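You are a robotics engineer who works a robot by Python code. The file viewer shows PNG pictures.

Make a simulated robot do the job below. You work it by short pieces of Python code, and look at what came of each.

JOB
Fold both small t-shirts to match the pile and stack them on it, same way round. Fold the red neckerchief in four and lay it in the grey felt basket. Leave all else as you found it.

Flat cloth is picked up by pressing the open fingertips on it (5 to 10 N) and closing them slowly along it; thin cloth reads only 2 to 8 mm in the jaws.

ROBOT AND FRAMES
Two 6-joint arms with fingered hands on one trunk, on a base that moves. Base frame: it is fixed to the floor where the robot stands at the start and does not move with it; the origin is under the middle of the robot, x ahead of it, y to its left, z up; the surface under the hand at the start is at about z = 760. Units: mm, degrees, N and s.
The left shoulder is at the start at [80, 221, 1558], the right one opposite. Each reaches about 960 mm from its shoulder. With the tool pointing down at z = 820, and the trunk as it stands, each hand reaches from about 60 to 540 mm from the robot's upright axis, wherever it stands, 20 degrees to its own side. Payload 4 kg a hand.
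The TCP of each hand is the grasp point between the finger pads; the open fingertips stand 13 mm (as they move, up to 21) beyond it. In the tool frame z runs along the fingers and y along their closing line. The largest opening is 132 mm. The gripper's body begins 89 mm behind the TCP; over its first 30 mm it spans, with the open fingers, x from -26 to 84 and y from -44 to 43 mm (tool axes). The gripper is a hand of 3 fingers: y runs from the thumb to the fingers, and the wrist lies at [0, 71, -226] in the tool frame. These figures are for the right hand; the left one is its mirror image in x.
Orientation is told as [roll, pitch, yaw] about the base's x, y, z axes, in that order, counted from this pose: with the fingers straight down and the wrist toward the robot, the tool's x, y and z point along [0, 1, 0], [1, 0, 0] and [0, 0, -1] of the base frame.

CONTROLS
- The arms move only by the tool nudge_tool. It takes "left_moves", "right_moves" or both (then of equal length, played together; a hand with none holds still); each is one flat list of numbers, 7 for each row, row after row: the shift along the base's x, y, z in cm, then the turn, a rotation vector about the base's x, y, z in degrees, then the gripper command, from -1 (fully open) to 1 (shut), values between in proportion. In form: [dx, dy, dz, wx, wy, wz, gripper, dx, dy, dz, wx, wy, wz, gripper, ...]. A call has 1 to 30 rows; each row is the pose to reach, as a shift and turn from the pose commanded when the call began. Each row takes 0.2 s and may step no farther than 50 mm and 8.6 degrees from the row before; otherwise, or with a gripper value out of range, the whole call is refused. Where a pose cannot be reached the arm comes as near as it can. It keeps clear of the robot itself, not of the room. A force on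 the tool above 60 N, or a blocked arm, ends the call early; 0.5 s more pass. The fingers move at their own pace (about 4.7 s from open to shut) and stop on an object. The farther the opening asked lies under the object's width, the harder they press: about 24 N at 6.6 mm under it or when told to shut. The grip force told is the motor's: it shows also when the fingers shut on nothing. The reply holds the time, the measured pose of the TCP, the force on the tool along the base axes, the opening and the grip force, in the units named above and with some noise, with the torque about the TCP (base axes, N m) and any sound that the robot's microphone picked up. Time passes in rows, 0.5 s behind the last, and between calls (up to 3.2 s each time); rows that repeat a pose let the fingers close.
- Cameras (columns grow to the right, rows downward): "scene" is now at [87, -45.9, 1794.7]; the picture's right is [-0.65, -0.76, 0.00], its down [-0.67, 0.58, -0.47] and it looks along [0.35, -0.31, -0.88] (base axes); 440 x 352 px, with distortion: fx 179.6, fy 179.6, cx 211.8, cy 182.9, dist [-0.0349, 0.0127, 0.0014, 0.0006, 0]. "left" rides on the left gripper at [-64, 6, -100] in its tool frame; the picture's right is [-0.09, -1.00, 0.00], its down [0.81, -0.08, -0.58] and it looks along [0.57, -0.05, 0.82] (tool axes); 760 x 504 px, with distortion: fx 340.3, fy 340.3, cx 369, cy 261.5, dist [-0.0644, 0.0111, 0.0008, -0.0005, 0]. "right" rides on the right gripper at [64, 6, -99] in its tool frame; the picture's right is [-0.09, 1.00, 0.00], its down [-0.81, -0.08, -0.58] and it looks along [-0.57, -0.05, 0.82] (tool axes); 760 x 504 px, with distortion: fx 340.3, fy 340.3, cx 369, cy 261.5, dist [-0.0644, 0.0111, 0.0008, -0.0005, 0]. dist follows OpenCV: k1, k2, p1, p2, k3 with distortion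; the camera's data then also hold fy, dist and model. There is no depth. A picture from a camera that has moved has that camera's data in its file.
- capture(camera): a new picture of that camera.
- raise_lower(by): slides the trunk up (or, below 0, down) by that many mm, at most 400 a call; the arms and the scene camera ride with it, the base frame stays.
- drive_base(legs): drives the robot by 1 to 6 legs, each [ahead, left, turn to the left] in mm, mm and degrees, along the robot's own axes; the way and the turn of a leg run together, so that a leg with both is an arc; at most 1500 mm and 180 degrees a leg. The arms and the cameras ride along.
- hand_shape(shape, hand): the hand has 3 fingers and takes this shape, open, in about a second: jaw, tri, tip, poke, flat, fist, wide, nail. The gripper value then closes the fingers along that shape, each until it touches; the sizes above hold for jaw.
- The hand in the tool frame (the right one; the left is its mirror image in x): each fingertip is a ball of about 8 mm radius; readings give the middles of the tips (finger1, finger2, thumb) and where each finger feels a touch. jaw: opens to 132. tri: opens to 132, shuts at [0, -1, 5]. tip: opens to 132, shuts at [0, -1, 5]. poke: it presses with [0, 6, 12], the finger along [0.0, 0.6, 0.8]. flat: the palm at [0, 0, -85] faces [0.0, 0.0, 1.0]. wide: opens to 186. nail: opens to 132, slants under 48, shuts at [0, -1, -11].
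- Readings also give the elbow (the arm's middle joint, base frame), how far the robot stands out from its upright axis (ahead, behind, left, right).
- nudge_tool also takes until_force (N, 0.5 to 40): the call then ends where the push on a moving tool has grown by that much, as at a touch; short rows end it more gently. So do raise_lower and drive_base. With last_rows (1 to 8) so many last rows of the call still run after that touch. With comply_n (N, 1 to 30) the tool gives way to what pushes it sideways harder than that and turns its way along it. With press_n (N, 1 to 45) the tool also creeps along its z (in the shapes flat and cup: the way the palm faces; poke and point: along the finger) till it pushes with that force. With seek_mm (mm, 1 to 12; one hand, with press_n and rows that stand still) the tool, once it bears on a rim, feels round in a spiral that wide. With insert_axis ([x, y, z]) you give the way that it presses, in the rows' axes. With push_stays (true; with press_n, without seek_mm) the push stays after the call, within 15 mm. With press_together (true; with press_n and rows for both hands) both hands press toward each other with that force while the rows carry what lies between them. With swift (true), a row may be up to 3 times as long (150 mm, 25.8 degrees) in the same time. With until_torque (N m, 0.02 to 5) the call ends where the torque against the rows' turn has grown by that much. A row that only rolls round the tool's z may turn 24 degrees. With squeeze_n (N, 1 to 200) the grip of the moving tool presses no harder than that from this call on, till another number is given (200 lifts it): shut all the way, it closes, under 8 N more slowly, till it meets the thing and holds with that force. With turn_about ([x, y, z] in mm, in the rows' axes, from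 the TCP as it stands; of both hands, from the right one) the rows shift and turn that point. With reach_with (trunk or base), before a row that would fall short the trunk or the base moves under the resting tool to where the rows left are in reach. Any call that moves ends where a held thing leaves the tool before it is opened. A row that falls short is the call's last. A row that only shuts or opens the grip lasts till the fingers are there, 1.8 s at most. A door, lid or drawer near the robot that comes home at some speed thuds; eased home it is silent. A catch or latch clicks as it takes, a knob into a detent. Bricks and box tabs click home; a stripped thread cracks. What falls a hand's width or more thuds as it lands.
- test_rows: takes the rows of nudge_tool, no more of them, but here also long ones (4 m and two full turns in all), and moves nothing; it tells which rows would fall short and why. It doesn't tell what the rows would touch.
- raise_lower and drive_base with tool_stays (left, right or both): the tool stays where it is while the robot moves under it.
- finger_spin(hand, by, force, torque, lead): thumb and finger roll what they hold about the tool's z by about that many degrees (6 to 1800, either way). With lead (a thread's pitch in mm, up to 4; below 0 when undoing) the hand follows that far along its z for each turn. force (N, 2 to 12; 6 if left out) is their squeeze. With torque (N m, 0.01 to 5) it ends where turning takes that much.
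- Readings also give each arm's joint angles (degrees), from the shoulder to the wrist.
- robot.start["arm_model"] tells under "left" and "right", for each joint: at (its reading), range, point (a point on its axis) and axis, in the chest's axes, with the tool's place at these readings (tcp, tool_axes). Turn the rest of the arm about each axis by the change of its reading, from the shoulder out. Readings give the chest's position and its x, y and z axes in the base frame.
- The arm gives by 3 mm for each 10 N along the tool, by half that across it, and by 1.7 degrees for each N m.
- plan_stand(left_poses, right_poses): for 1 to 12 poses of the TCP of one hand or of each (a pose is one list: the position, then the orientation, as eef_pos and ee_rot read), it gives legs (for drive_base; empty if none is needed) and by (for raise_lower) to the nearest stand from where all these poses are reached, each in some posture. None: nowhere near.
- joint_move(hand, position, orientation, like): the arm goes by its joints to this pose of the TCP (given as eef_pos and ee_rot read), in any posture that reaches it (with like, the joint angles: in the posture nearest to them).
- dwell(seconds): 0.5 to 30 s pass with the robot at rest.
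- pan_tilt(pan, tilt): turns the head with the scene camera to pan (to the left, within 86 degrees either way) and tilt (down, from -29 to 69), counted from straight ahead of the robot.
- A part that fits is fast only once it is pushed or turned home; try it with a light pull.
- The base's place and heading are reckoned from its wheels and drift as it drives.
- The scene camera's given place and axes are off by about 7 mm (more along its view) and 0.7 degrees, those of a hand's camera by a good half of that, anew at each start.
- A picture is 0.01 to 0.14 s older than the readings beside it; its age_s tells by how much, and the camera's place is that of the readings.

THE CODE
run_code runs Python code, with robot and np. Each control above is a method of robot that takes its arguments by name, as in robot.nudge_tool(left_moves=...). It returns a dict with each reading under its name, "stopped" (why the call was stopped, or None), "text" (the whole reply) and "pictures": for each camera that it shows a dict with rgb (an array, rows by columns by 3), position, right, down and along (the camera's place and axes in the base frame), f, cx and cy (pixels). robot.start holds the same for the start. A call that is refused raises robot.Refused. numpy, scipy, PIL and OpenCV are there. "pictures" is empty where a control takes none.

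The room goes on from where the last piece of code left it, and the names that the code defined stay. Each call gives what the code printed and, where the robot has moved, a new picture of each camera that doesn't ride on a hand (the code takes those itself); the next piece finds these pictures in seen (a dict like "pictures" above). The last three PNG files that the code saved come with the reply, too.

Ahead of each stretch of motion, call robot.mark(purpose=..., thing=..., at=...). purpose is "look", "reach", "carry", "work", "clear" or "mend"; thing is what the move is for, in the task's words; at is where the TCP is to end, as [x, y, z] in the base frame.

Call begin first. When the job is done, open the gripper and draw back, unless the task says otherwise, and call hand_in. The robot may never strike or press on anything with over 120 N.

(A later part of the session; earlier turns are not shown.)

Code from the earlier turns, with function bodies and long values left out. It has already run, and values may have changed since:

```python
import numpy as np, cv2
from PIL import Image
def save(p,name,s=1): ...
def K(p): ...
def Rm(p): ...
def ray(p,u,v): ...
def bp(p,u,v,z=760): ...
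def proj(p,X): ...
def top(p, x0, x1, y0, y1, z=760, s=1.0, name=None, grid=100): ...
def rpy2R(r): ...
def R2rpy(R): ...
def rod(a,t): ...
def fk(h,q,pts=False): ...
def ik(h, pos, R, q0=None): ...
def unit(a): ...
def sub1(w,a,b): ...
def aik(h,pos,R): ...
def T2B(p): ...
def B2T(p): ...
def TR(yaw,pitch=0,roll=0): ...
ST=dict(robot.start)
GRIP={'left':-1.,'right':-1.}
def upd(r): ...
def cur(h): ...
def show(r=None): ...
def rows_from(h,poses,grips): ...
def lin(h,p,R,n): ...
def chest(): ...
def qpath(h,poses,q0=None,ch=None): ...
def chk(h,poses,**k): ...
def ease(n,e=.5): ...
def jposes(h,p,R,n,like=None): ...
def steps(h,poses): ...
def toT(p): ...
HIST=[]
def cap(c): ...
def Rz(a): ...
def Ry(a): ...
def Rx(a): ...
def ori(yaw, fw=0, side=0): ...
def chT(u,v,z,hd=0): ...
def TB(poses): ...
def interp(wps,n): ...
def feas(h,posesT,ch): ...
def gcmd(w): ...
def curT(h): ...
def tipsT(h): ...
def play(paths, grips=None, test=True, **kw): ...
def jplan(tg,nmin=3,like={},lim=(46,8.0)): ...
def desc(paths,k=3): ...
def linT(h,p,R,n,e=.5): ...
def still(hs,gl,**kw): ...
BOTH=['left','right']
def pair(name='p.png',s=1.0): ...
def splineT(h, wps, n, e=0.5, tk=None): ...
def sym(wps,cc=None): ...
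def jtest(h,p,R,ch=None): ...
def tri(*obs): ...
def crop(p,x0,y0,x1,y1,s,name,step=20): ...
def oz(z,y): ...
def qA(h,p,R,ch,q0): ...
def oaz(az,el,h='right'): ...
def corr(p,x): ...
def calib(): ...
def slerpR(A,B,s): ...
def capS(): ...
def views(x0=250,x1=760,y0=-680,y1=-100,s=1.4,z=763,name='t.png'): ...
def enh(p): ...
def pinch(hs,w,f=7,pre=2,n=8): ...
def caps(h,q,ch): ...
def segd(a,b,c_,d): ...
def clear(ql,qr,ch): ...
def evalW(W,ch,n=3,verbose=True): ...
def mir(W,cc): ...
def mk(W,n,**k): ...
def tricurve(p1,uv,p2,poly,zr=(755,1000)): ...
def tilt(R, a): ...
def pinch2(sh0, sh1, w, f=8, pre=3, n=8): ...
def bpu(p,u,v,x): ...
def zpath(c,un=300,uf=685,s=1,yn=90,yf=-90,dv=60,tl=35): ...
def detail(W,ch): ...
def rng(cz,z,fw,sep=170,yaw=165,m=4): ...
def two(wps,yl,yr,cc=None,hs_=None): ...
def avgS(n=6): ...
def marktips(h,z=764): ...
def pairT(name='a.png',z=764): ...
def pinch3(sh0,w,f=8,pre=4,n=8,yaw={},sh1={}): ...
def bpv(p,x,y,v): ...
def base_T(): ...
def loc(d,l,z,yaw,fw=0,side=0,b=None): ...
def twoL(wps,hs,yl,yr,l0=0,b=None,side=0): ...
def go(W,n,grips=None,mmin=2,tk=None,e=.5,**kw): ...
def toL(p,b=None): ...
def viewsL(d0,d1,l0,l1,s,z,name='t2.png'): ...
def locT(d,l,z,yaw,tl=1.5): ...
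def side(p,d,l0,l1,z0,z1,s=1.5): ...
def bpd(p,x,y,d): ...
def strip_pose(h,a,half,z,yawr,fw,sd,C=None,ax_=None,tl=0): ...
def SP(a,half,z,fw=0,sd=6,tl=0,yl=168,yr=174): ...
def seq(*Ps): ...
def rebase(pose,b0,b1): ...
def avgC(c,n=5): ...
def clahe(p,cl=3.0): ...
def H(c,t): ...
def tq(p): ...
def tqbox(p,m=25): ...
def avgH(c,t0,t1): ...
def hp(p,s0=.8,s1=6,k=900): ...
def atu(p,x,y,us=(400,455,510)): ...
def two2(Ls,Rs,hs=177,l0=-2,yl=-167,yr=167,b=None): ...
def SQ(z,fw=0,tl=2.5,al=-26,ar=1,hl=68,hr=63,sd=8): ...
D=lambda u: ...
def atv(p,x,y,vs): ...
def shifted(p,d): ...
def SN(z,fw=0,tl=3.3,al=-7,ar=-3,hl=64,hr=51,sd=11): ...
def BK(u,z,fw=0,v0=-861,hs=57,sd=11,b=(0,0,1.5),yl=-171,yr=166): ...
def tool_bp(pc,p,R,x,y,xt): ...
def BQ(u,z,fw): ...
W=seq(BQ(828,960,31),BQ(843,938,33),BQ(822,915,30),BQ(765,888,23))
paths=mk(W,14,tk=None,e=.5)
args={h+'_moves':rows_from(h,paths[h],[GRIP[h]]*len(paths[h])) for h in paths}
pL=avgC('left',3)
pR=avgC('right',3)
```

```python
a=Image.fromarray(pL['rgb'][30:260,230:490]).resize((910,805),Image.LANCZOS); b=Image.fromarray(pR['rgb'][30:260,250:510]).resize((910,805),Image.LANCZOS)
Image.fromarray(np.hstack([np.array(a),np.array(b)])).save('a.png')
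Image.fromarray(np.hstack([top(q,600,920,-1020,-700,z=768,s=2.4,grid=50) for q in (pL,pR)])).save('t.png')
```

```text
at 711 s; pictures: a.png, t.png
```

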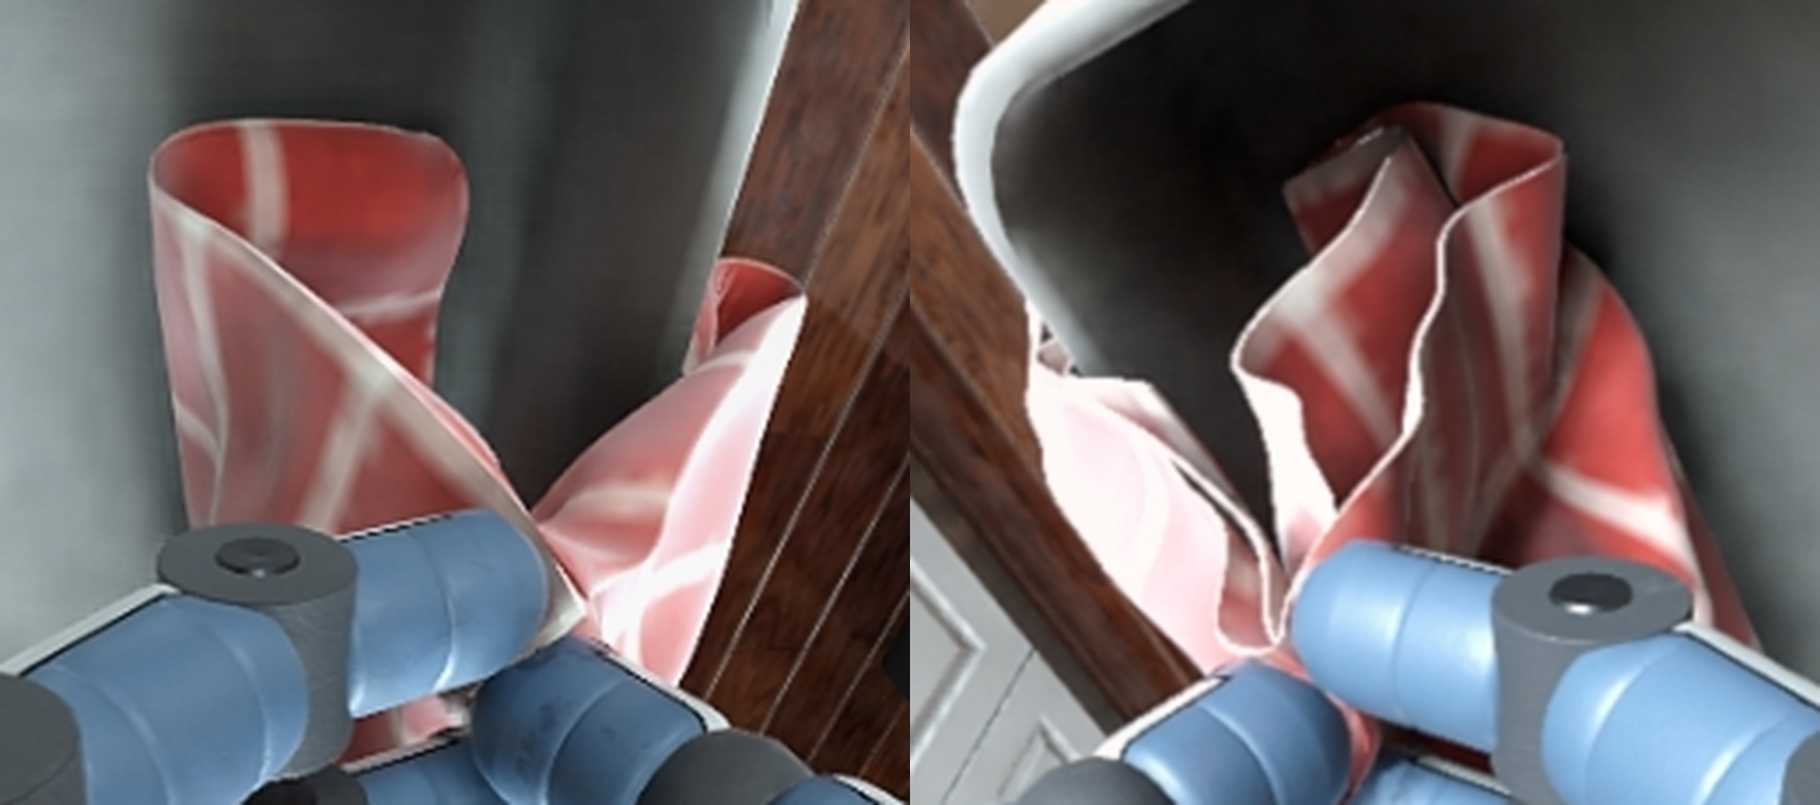

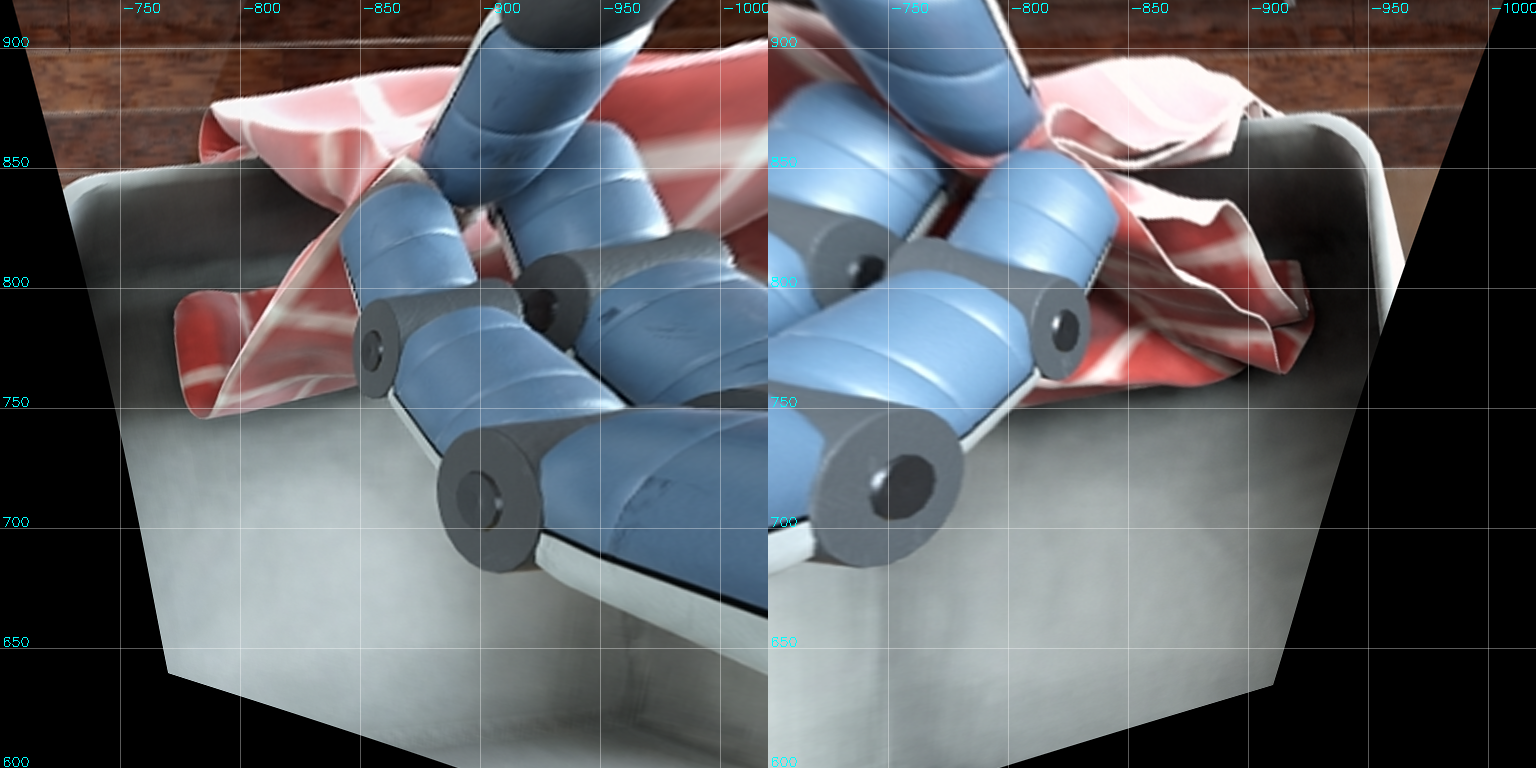

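```python
W=seq(BQ(715,856,14),BQ(672,822,5),BQ(662,806,3))
print(evalW(W,chest()))
r=go(W,12,mmin=1)
pL=avgC('left',3); pR=avgC('right',3)
Image.fromarray(np.hstack([pL['rgb'],pR['rgb']])).save('a.png')
Image.fromarray(np.hstack([top(q,560,880,-1020,-700,z=772,s=2.4,grid=50) for q in (pL,pR)])).save('t.png')
```

```text
({'left': 49, 'right': 5}, 26)
left min margin 49 max step 2 end q [ -24.   13.    0.   79.  -27.  -56. -123.]
right min margin 5 max step 2 end q [ -11.   18.    0.   73.    3.  -50. -167.]
  rows 12 steps [13.4  2.3]
t 713.6 stopped None chestT [  79. -684. 1410.] base [-98.0, -678.8, -28.6]
  left T [ 657.  -804.   805.8] rpy [  11.2    2.7 -172.4] F [ 0.  -0.4 -0.6] w 0.7 gf 11.0 q [ -24   12    0   80  -27  -56 -122]
  right T [ 666.6 -917.9  806.2] rpy [-11.2  -0.4 166.7] F [0.6 0.1 0. ] w 2.0 gf 11.0 q [ -11   17    0   74    3  -50 -167]
at 715 s; pictures: scene, a.png, t.png
```

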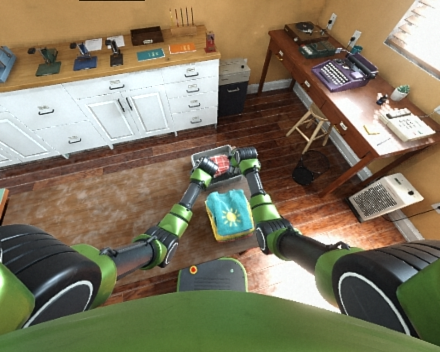

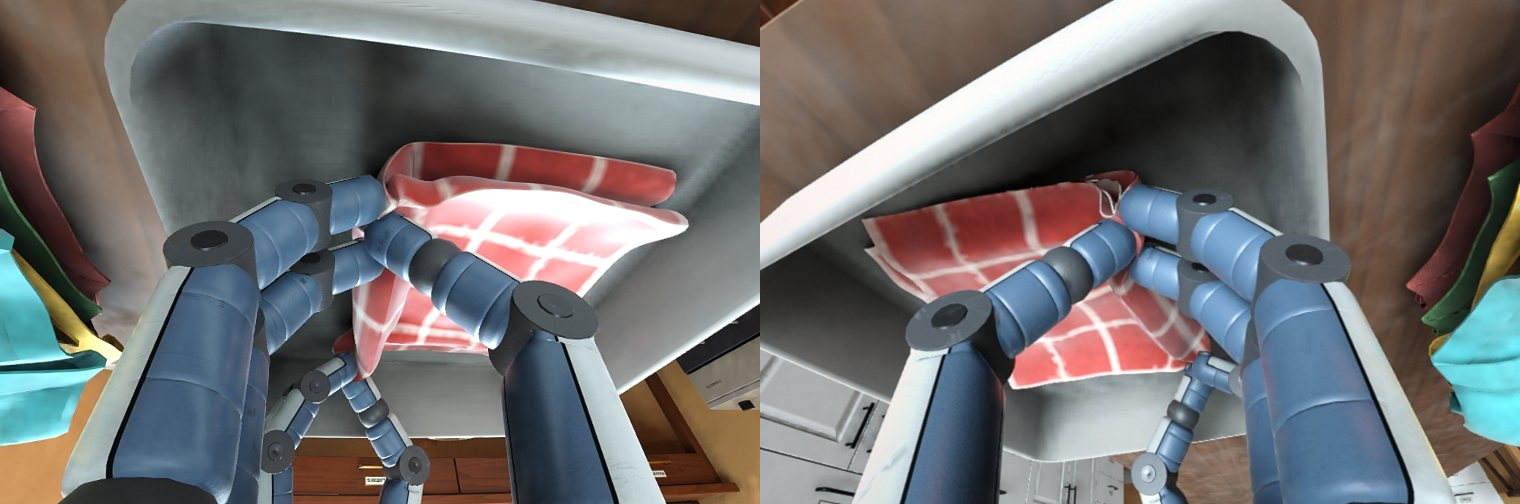

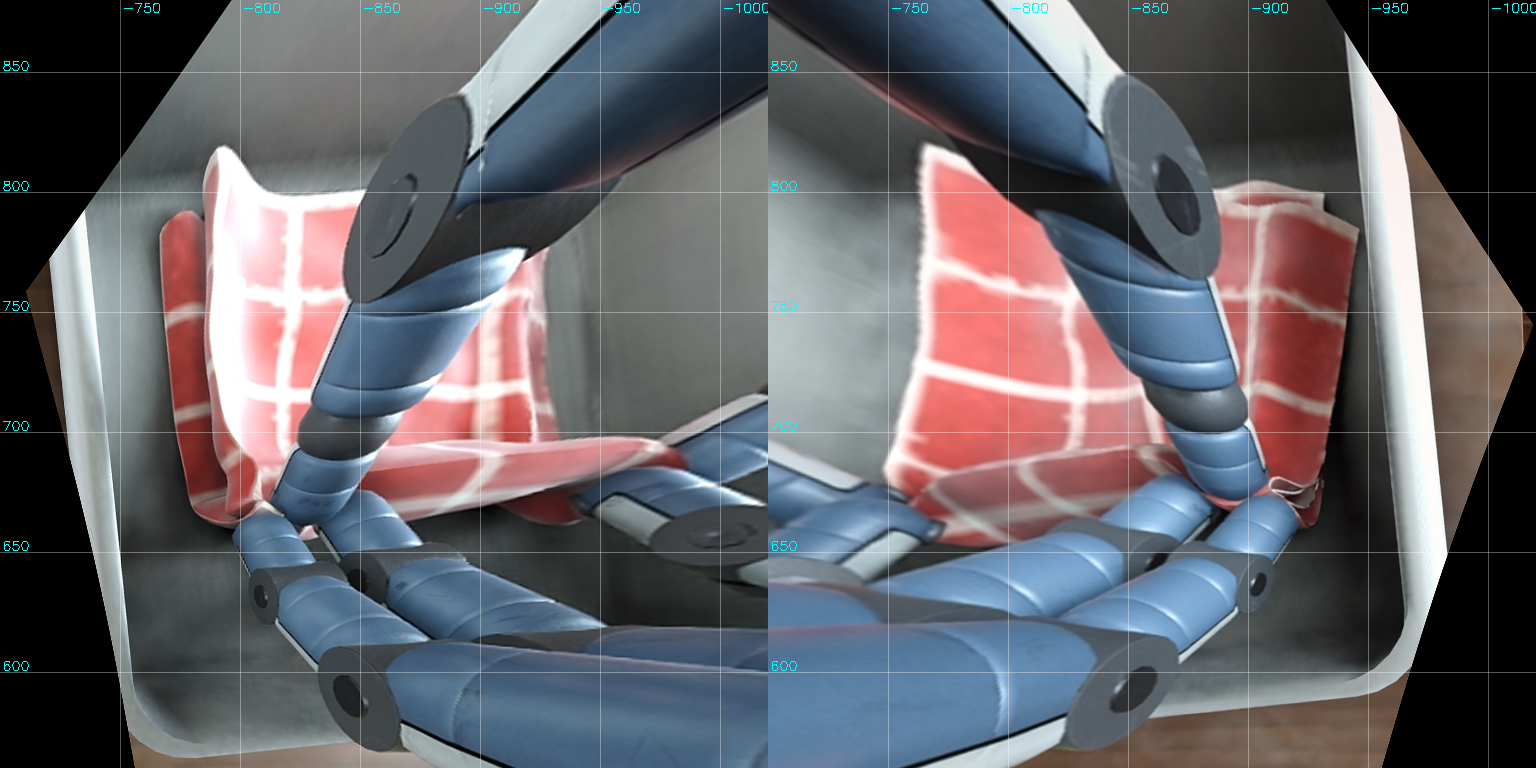

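```python
old=[(c,t,p) for c,t,p in HIST[-40:] if abs(t-703)<2.5 or t<703]
oL=[p for c,t,p in HIST if c=='left' and abs(p['position'][2]-1100.5)<2][-1]; oR=[p for c,t,p in HIST if c=='right' and abs(p['position'][2]-1101.2)<2][-1]
rows=[]
for z in (808,815,822):
    rows.append(np.hstack([top(q,570,680,-1000,-720,z=z,s=1.7,grid=20) for q in (pL,oR,pR,oL)]))
Image.fromarray(np.vstack(rows)).save('t.png')
Image.fromarray(np.vstack([top(q,570,690,-1000,-720,z=815,s=6,grid=20) for q in (pL,pR)])).save('a.png')
print(pL['position'],pR['position'])
```

```text
[ 636.55281553 -724.80670737  890.6       ] [ 642.42266432 -997.52369414  891.4       ]
at 715 s; pictures: t.png, a.png
```

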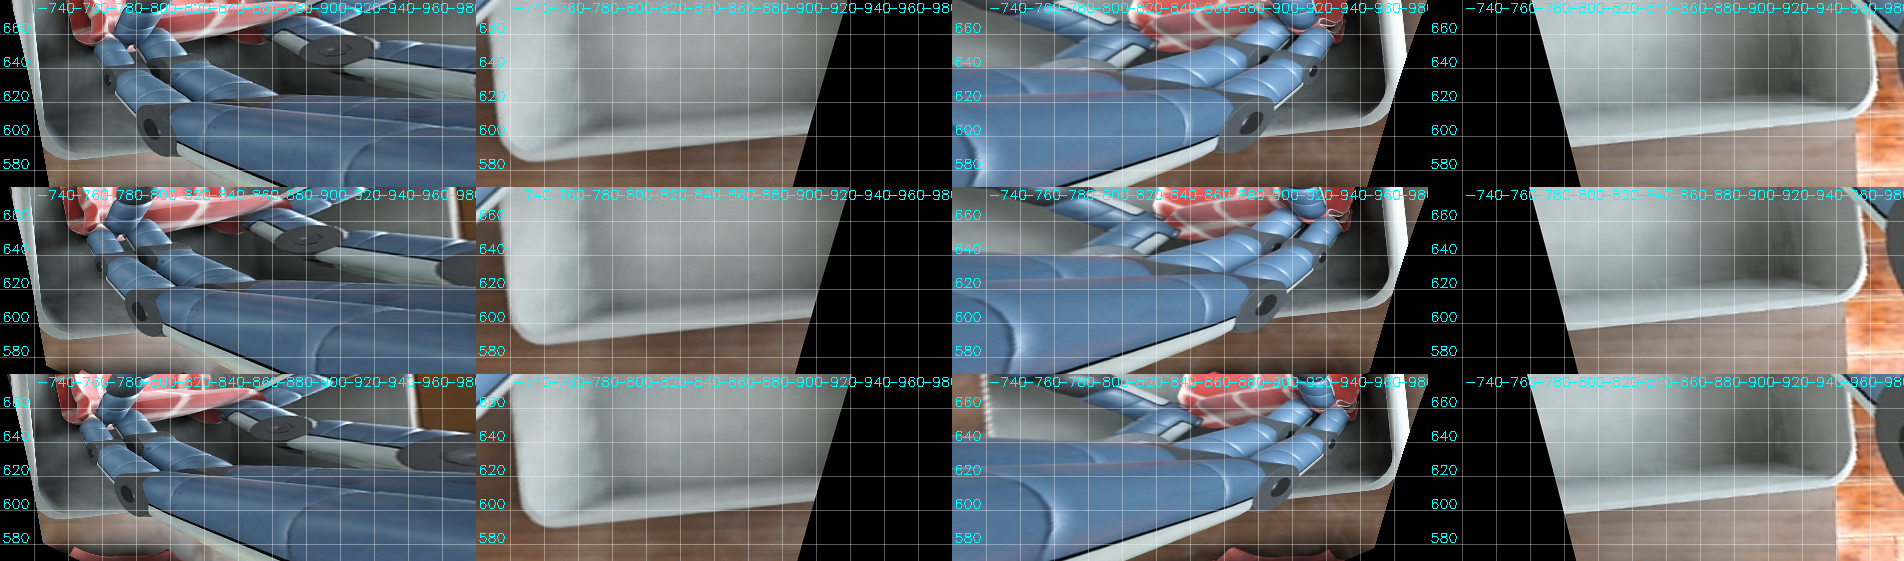

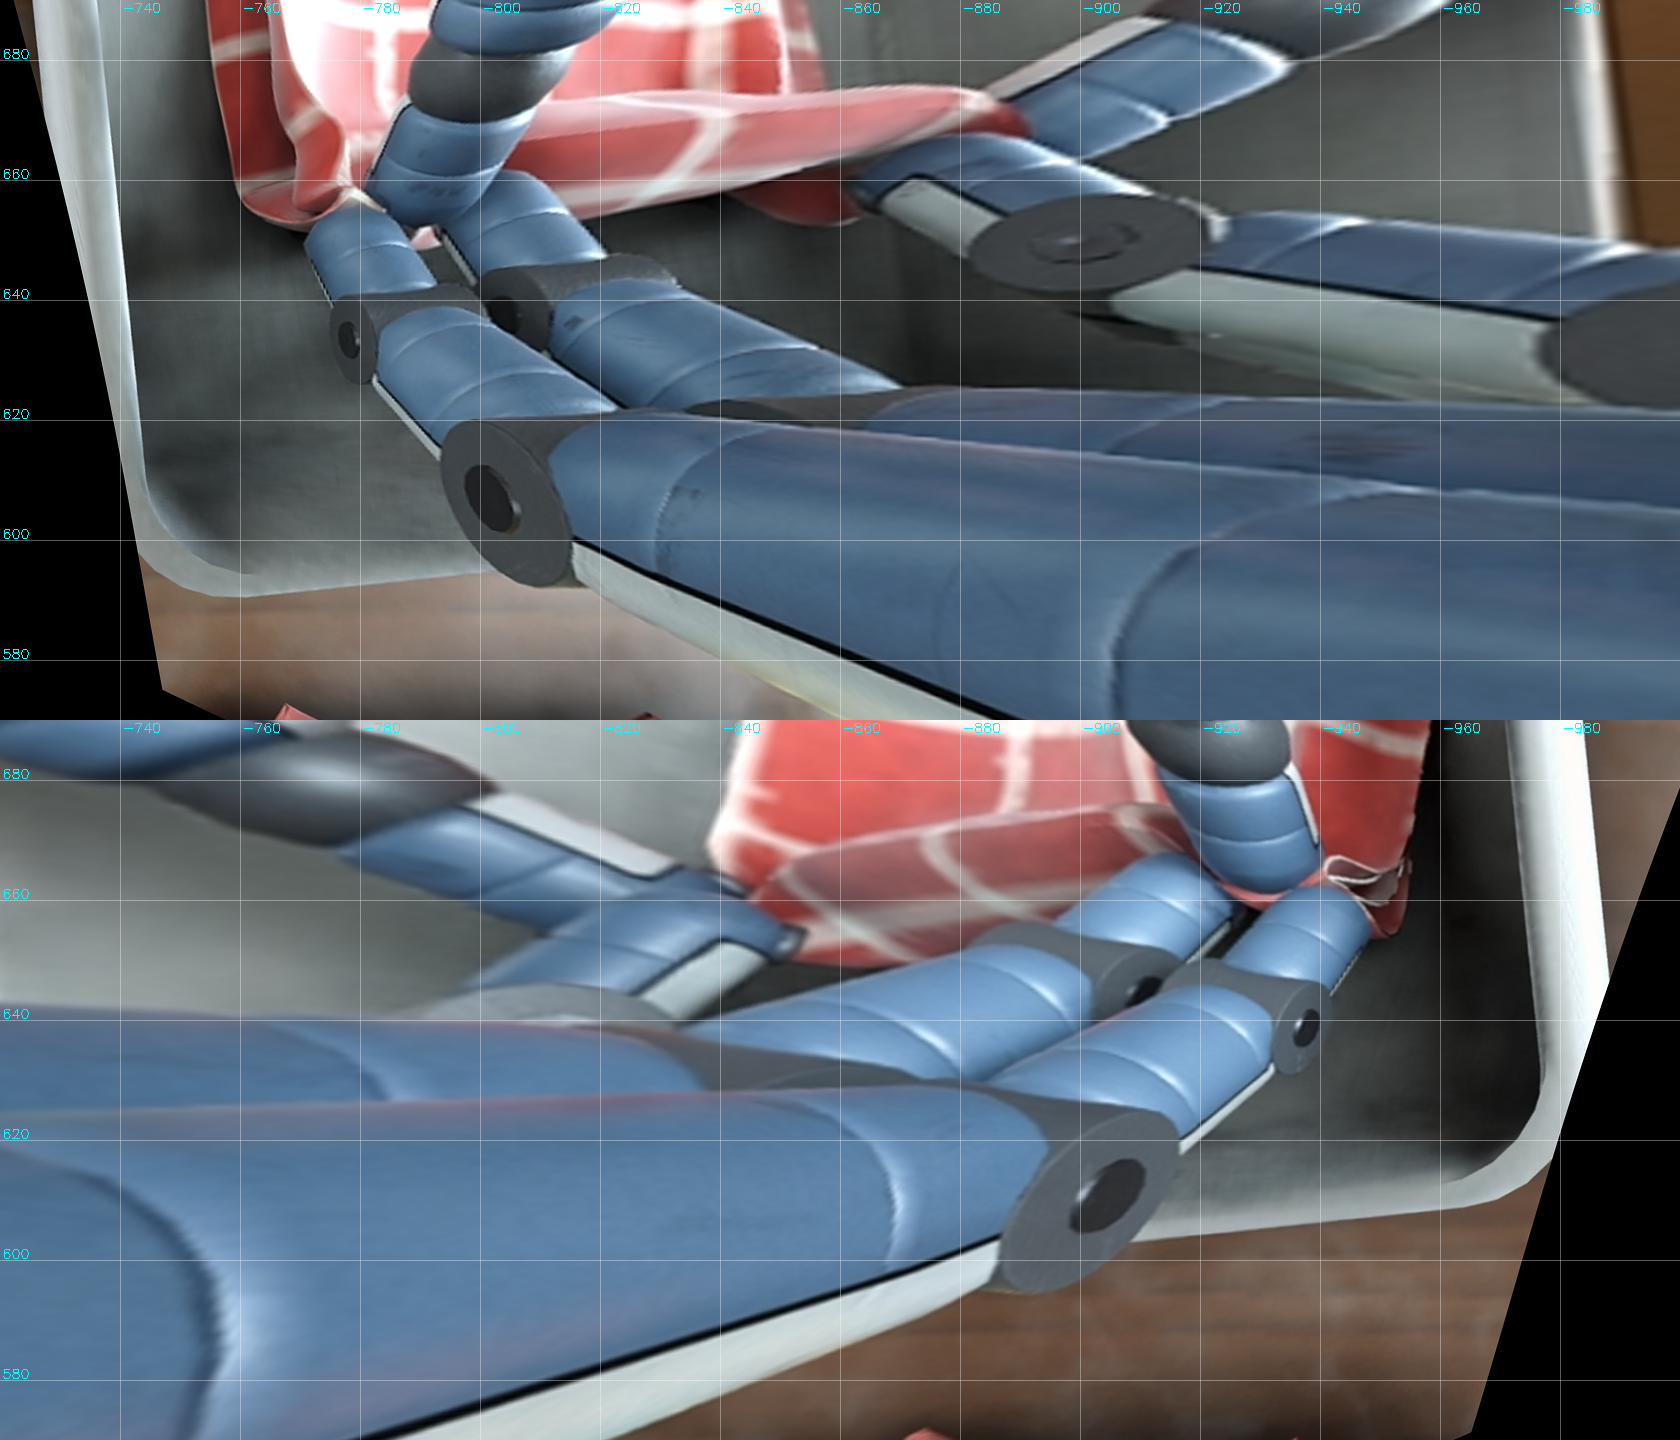

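```python
def BQ2(u,z,fw,hs=57.5): return BK(u,z,fw,v0=-857,hs=hs,b=(0,0,5),yl=-178,yr=160.5)
Ps=[BQ2(657,803,2),BQ2(653,799,1),BQ2(651,795,0),BQ2(651,795,0),BQ2(651,795,0)]
W=seq(*Ps); print(evalW(W,chest(),n=1))
g=[1,1,1,gcmd(13),gcmd(13)]
r=play({h:TB(W[h]) for h in BOTH},{h:g for h in BOTH}); show(r)
pL=avgC('left',3); pR=avgC('right',3)
Image.fromarray(np.hstack([pL['rgb'],pR['rgb']])).save('a.png')
```

```text
({'left': 48, 'right': 6}, 32)
t 716.3 stopped None chestT [  79. -684. 1410.] base [-98.0, -678.8, -28.6]
  left T [ 646.8 -804.8  795.2] rpy [  11.1   -0.6 -172.8] F [ 0.   0.  -0.4] w 12.9 gf 0.1 q [ -24   12    0   78  -24  -57 -124]
  right T [ 656.9 -919.6  795.1] rpy [-10.6  -3.9 166.1] F [0.8 0.1 0.8] w 13.2 gf 0.1 q [ -11   18    0   72    2  -52 -166]
at 716 s; pictures: scene, a.png
```

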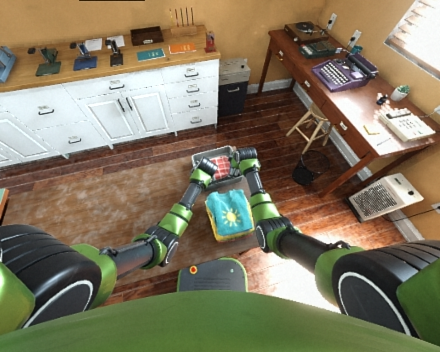

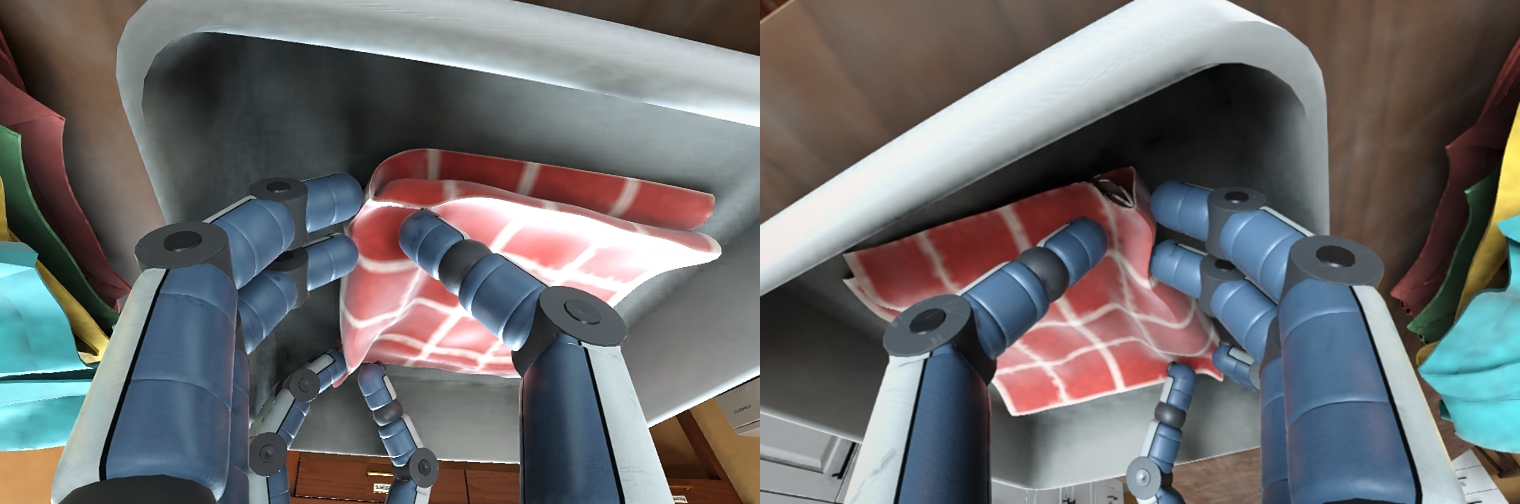

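```python
robot.mark(purpose='clear',thing='red neckerchief',at=T2B(list(BQ2(650,975,8,72)['left'][0])).tolist())
Ps=[BQ2(650,801,0),BQ2(648,810,0),BQ2(645,821,0),BQ2(643,836,1),BQ2(643,858,2,59),BQ2(644,886,3,62),BQ2(646,916,5,66),BQ2(648,944,7,70),BQ2(650,965,8,72),BQ2(650,975,8,72)]
W=seq(*Ps); print(evalW(W,chest(),n=1))
g=[gcmd(w) for w in (13,13,13,17,22,28,34,40,46,50)]
r=play({h:TB(W[h]) for h in BOTH},{h:g for h in BOTH}); show(r)
pL=avgC('left',3); pR=avgC('right',3)
Image.fromarray(np.hstack([pL['rgb'],pR['rgb']])).save('a.png')
Image.fromarray(np.hstack([top(q,560,880,-1020,-700,z=772,s=2.4,grid=50) for q in (pL,pR)])).save('t.png')
```

```text
({'left': 37, 'right': 6}, 32)
t 718.9 stopped None chestT [  79. -684. 1410.] base [-98.0, -678.8, -28.6]
  left T [ 643.3 -790.6  975.3] rpy [  11.3    7.5 -171.6] F [-0.5 -0.4 -1.6] w 49.2 gf 0.0 q [ -26   12    0  108  -27  -79 -133]
  right T [ 656.  -933.8  975.3] rpy [-12.9   4.  164.3] F [-0.6 -0.4 -0.9] w 49.2 gf 0.1 q [  -9   16    0  102    2  -73 -165]
at 719 s; pictures: scene, a.png, t.png
```

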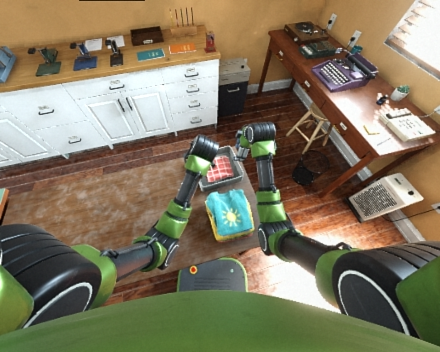

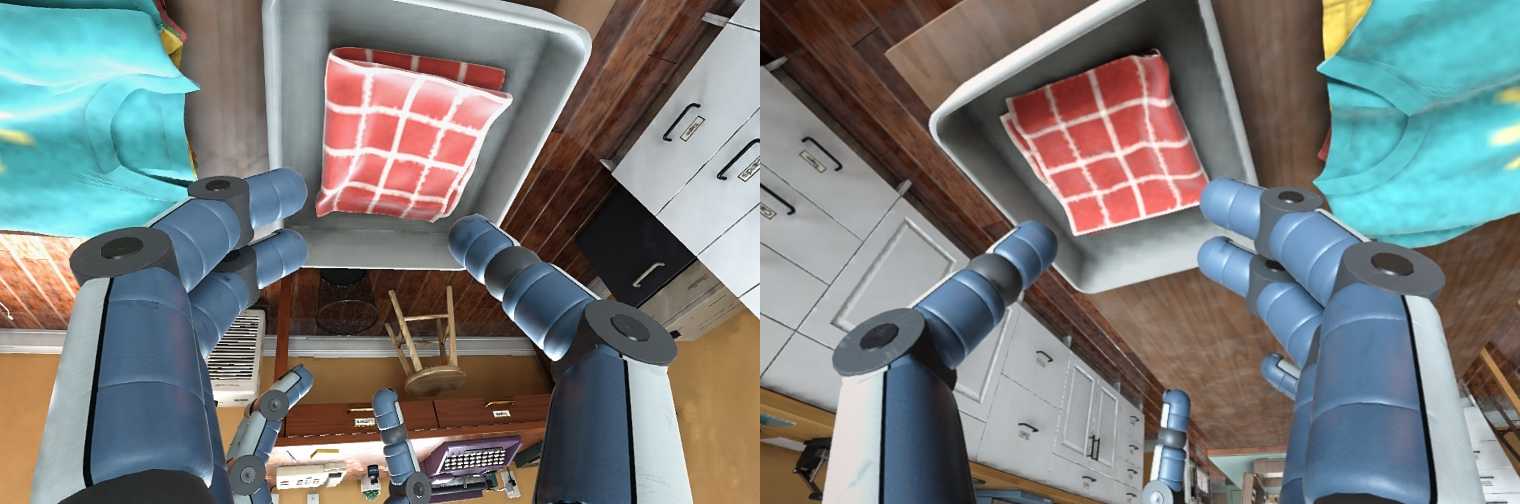

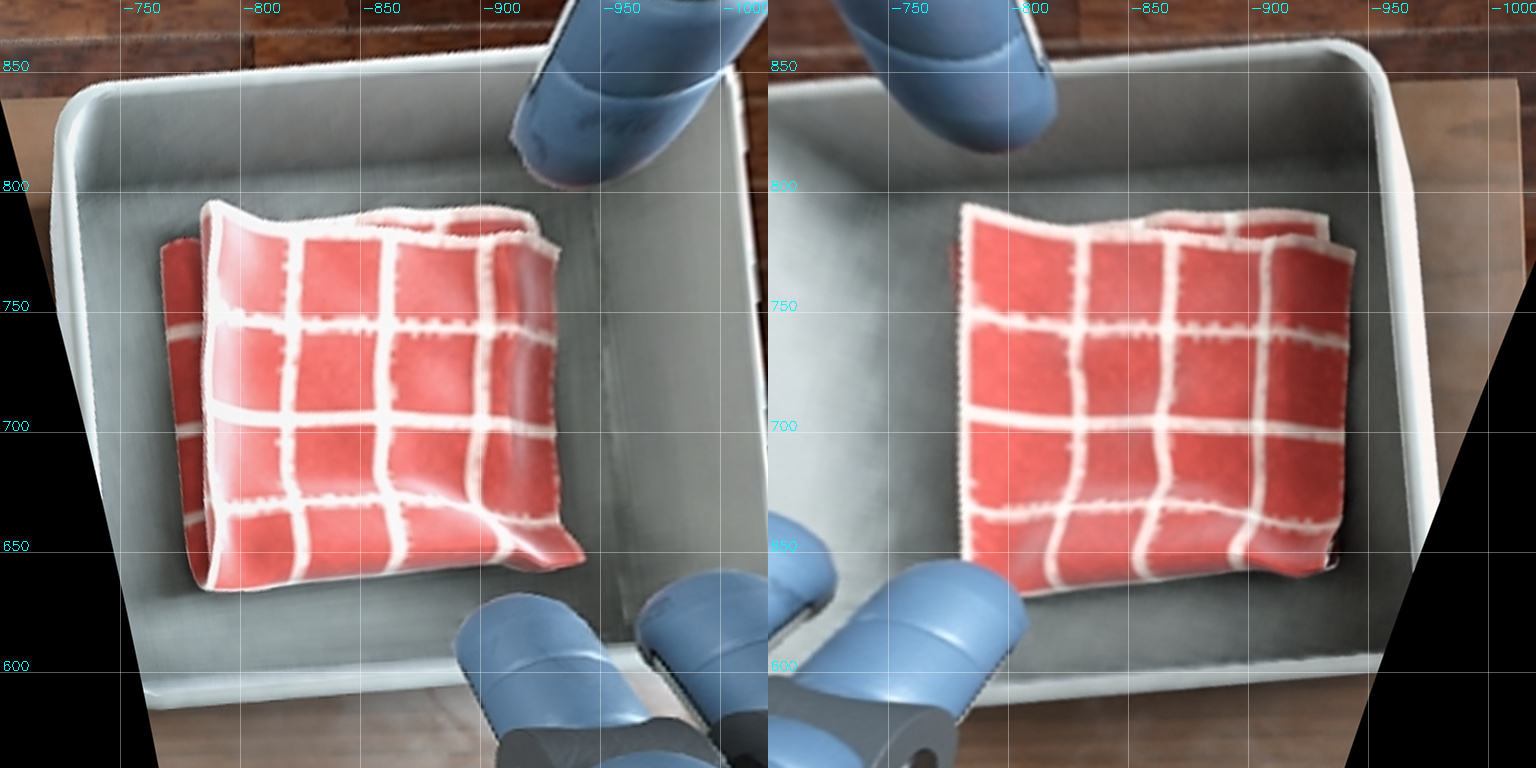

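```python
def BR(u,z,fw,hs,sd=11,yl=-178,yr=158): return BK(u,z,fw,v0=-835,hs=hs,sd=sd,b=(0,0,0),yl=yl,yr=yr)
for cand in [(BR(560,1030,8,110),BR(440,1060,8,150)),(BR(570,1030,8,110),BR(470,1060,10,150)),(BR(570,1020,8,110,yr=160),BR(450,1040,6,160,yr=160,yl=-185))]:
    W=seq(*cand); print(evalW(W,chest()),[W[h][-1][0].round() for h in W])
```

```text
({'left': -5, 'right': 2}, 123) [array([ 440., -685., 1060.]), array([ 440., -985., 1060.])]
({'left': -2, 'right': 6}, 123) [array([ 470., -685., 1060.]), array([ 470., -985., 1060.])]
({'left': -3, 'right': 1}, 125) [array([ 450., -675., 1040.]), array([ 450., -995., 1040.])]
at 719 s; pictures: none, as the robot has not moved
```

```python
for u,z,fw,hs,sd in [(470,1040,20,150,11),(480,1030,25,150,11),(450,1030,28,150,8),(500,1050,25,150,11),(450,1060,32,160,8)]:
  for yl,yr in [(-178,158),(-170,155)]:
    W=seq(BR((u+650)/2,(z+975)/2+10,(fw+8)/2,(hs+72)/2,sd,yl,yr),BR(u,z,fw,hs,sd,yl,yr)); print((u,z,fw,hs,sd,yl,yr),evalW(W,chest()))
```

```text
(470, 1040, 20, 150, 11, -178, 158) ({'left': 0, 'right': 5}, 122)
(470, 1040, 20, 150, 11, -170, 155) ({'left': 0, 'right': 4}, 109)
(480, 1030, 25, 150, 11, -178, 158) ({'left': 2, 'right': 6}, 120)
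(480, 1030, 25, 150, 11, -170, 155) ({'left': 3, 'right': 6}, 108)
(450, 1030, 28, 150, 8, -178, 158) ({'left': 2, 'right': 2}, 100)
(450, 1030, 28, 150, 8, -170, 155) ({'left': 3, 'right': 2}, 87)
(500, 1050, 25, 150, 11, -178, 158) ({'left': 1, 'right': 7}, 120)
(500, 1050, 25, 150, 11, -170, 155) ({'left': 2, 'right': 7}, 107)
(450, 1060, 32, 160, 8, -178, 158) ({'left': -2, 'right': -1}, 108)
(450, 1060, 32, 160, 8, -170, 155) ({'left': -1, 'right': -1}, 95)
at 719 s; pictures: none, as the robot has not moved
```

```python
best=None
for u,z,fw,hs in [(520,1010,18,150),(540,1020,18,150),(500,1000,18,150),(560,1020,15,150)]:
    W=seq(BR((u+650)/2,(z+975)/2+4,(fw+8)/2,(hs+72)/2,11,-175,160),BR(u,z,fw,hs,11,-175,157)); e=evalW(W,chest()); print((u,z,fw,hs),e)
    if best is None and min(e[0].values())>=6: best=W
if best:
    robot.mark(purpose='clear',thing='pile and basket',at=T2B(list(best['left'][-1][0])).tolist())
    r=go(best,11,grips={h:[gcmd(50),-1] for h in BOTH})
    pL=avgC('left',4); pR=avgC('right',4)
    Image.fromarray(np.hstack([pL['rgb'],pR['rgb']])).save('a.png')
    pS=avgS(8); Image.fromarray(pS['rgb']).resize((1760,1408),Image.LANCZOS).save('s.png')
```

```text
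(520, 1010, 18, 150) ({'left': 8, 'right': 9}, 121)
(540, 1020, 18, 150) ({'left': 9, 'right': 10}, 121)
(500, 1000, 18, 150) ({'left': 7, 'right': 8}, 121)
(560, 1020, 15, 150) ({'left': 11, 'right': 10}, 121)
left min margin 8 max step 4 end q [ -29.  -15.    0.  139.  -34.  -77. -132.]
right min margin 8 max step 4 end q [   1.   -5.    0.  132.    5.  -72. -163.]
  rows 11 steps [18.6  1.6]
t 722.5 stopped None chestT [  77. -683. 1410.] base [-98.0, -678.8, -28.6]
  left T [ 519.5 -684.4 1009.8] rpy [  13.3   16.4 -171.7] F [-0.5 -1.  -1.3] w 131.3 gf 0.0 q [ -29  -16    0  140  -34  -76 -132]
  right T [ 520.3 -984.9 1009.8] rpy [-17.4  11.7 153.3] F [-1.2 -0.8 -0.8] w 131.7 gf 0.1 q [   1   -6    0  132    4  -73 -163]
at 723 s; pictures: scene, a.png, s.png
```

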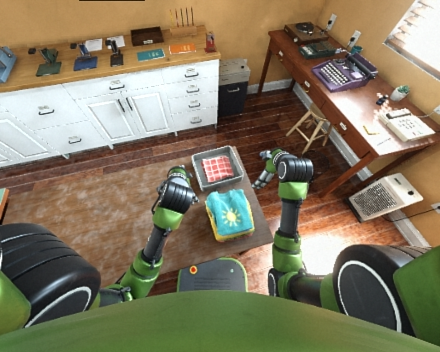

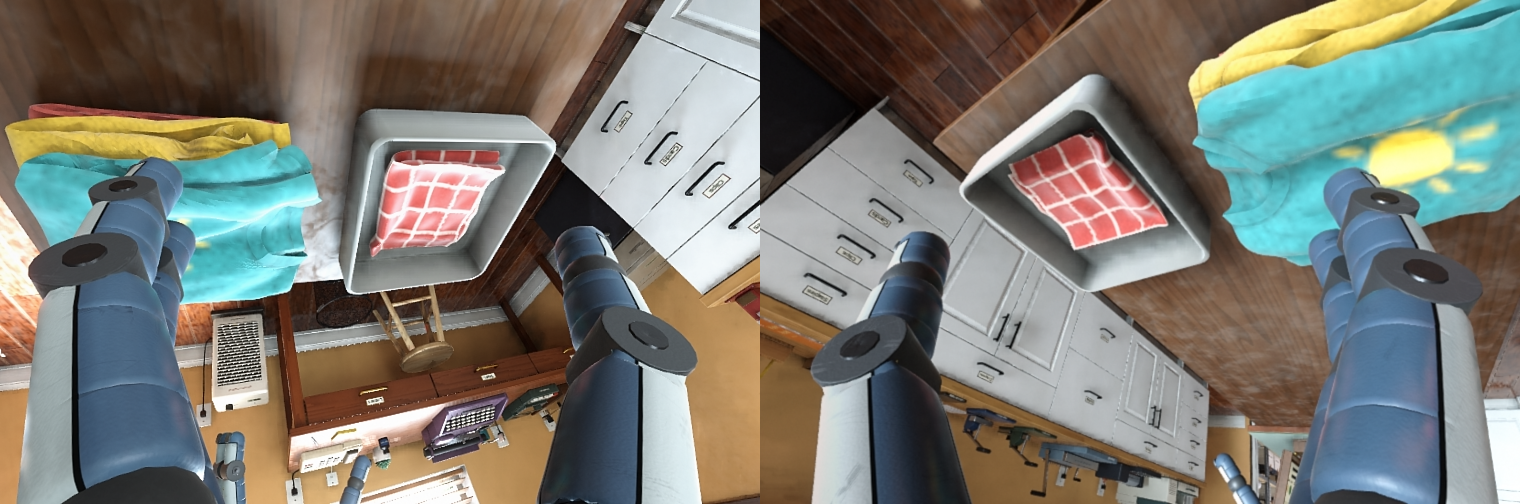

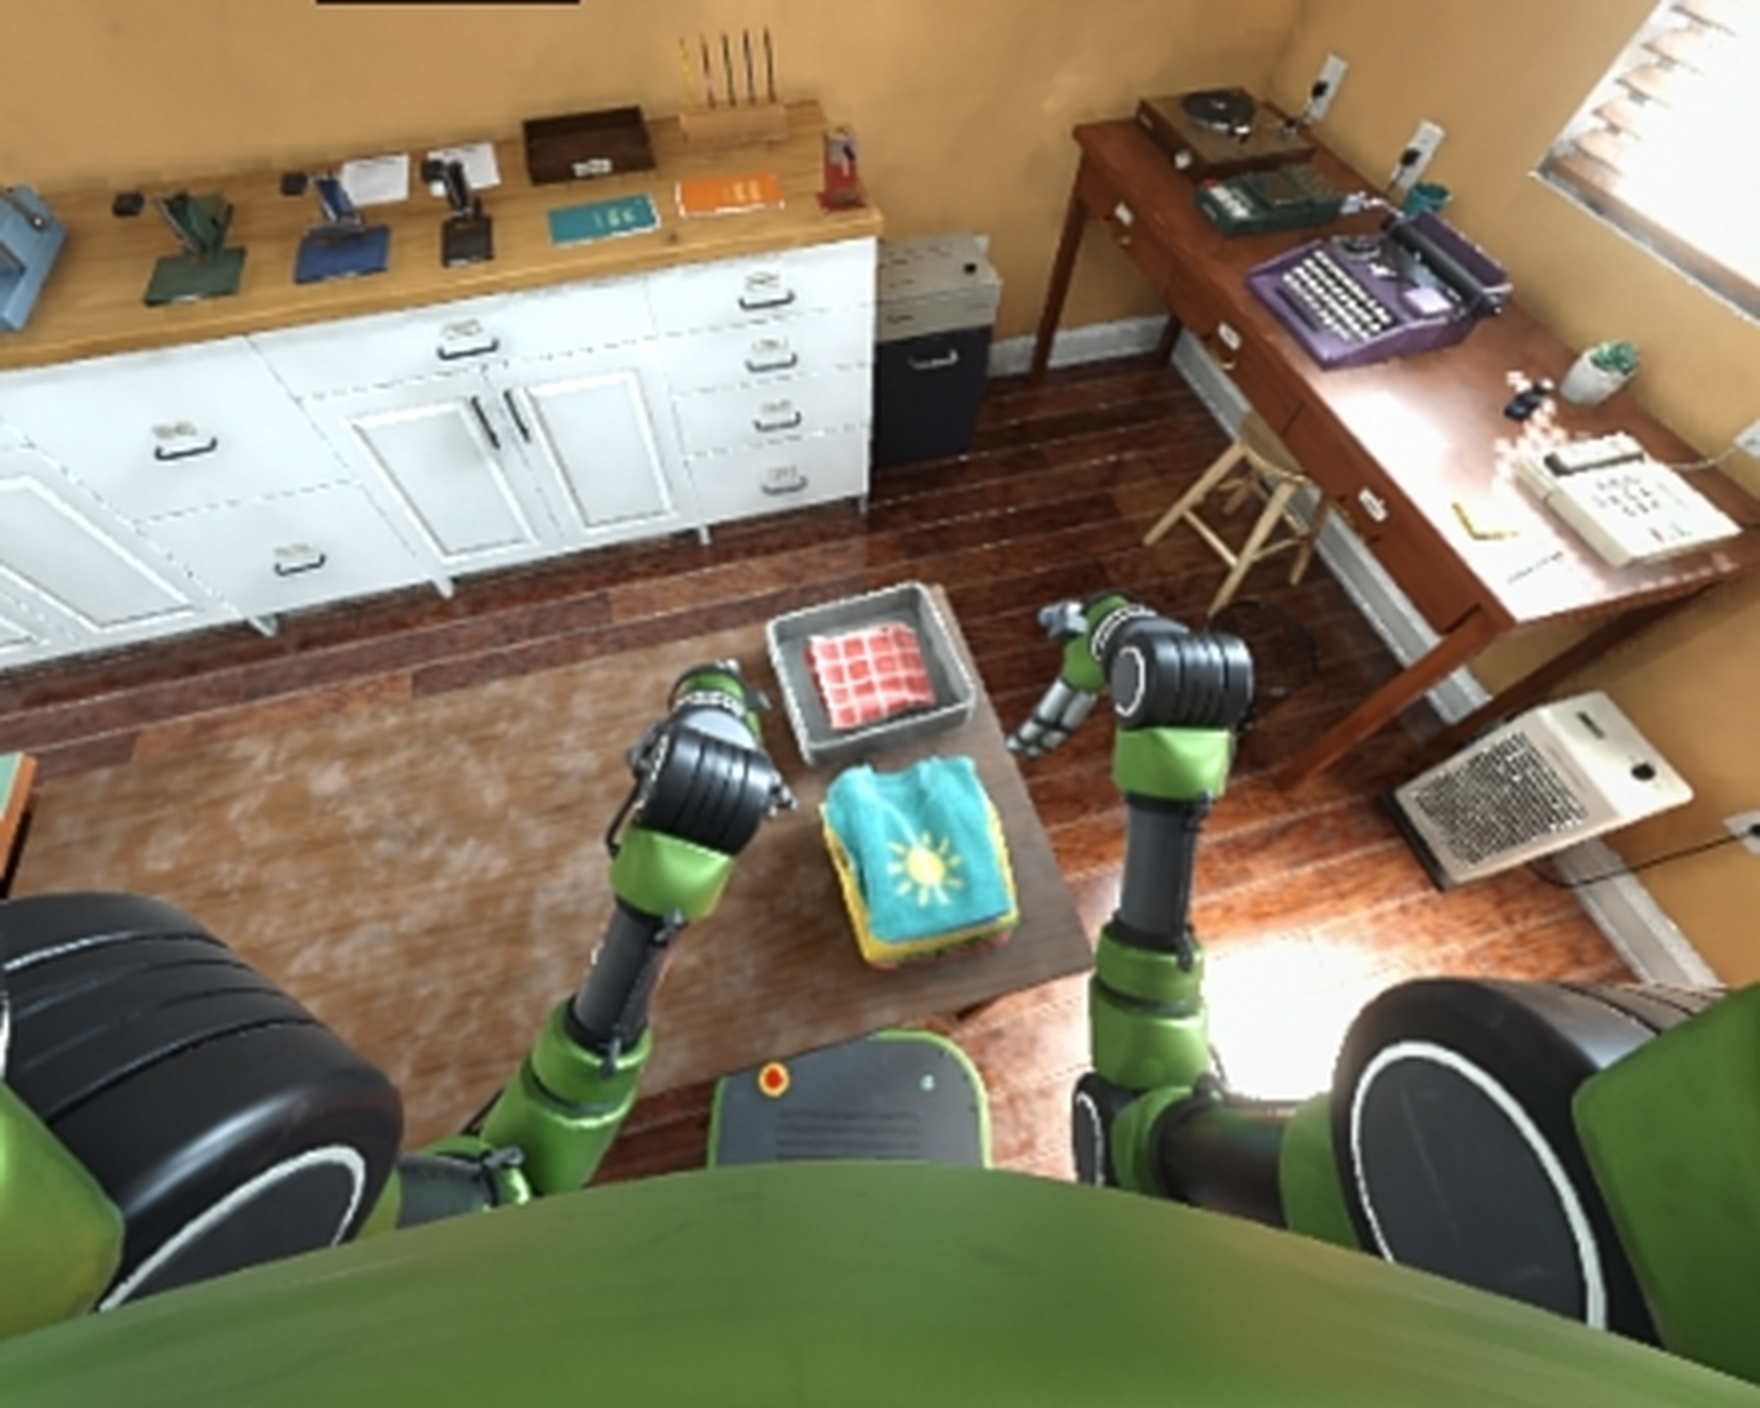

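```python
Image.fromarray(np.hstack([top(pS,260,620,-1020,-690,z=845,s=1.9,grid=50),top(pL,260,620,-1020,-690,z=835,s=1.9,grid=50),top(pR,260,620,-1020,-690,z=835,s=1.9,grid=50)])).save('t.png')
print(ST['left_width'],ST['right_width'],ST['left_contact_force'],ST['right_contact_force'])
```

```text
131.3 131.7 [-0.7, -0.9, -1.3] [-1.4, -0.5, -0.8]
at 723 s; pictures: t.png
```

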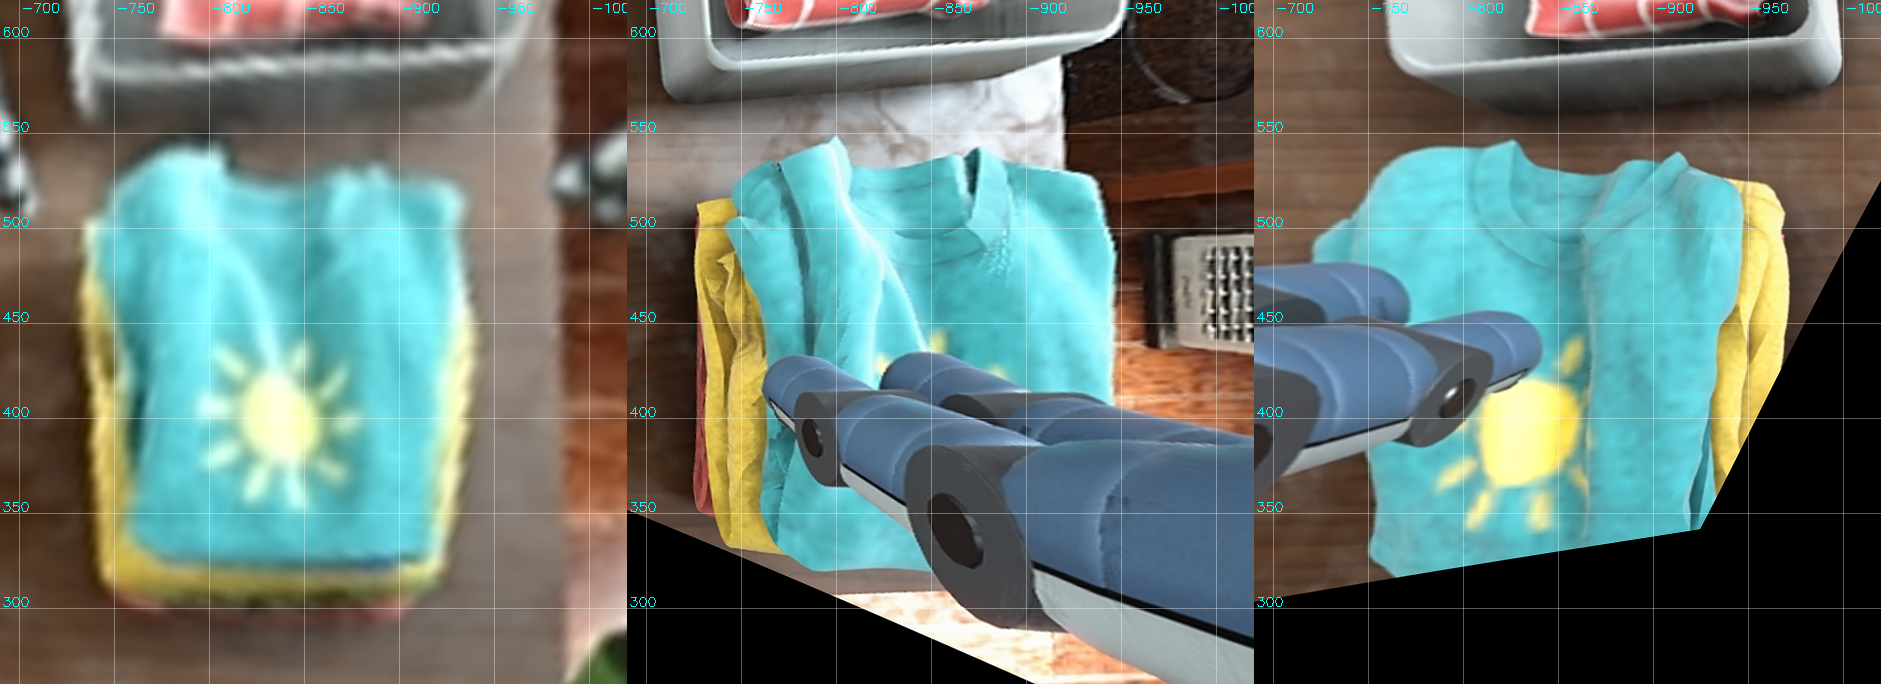

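Request:
hand_in()

```text
Handed in.
```

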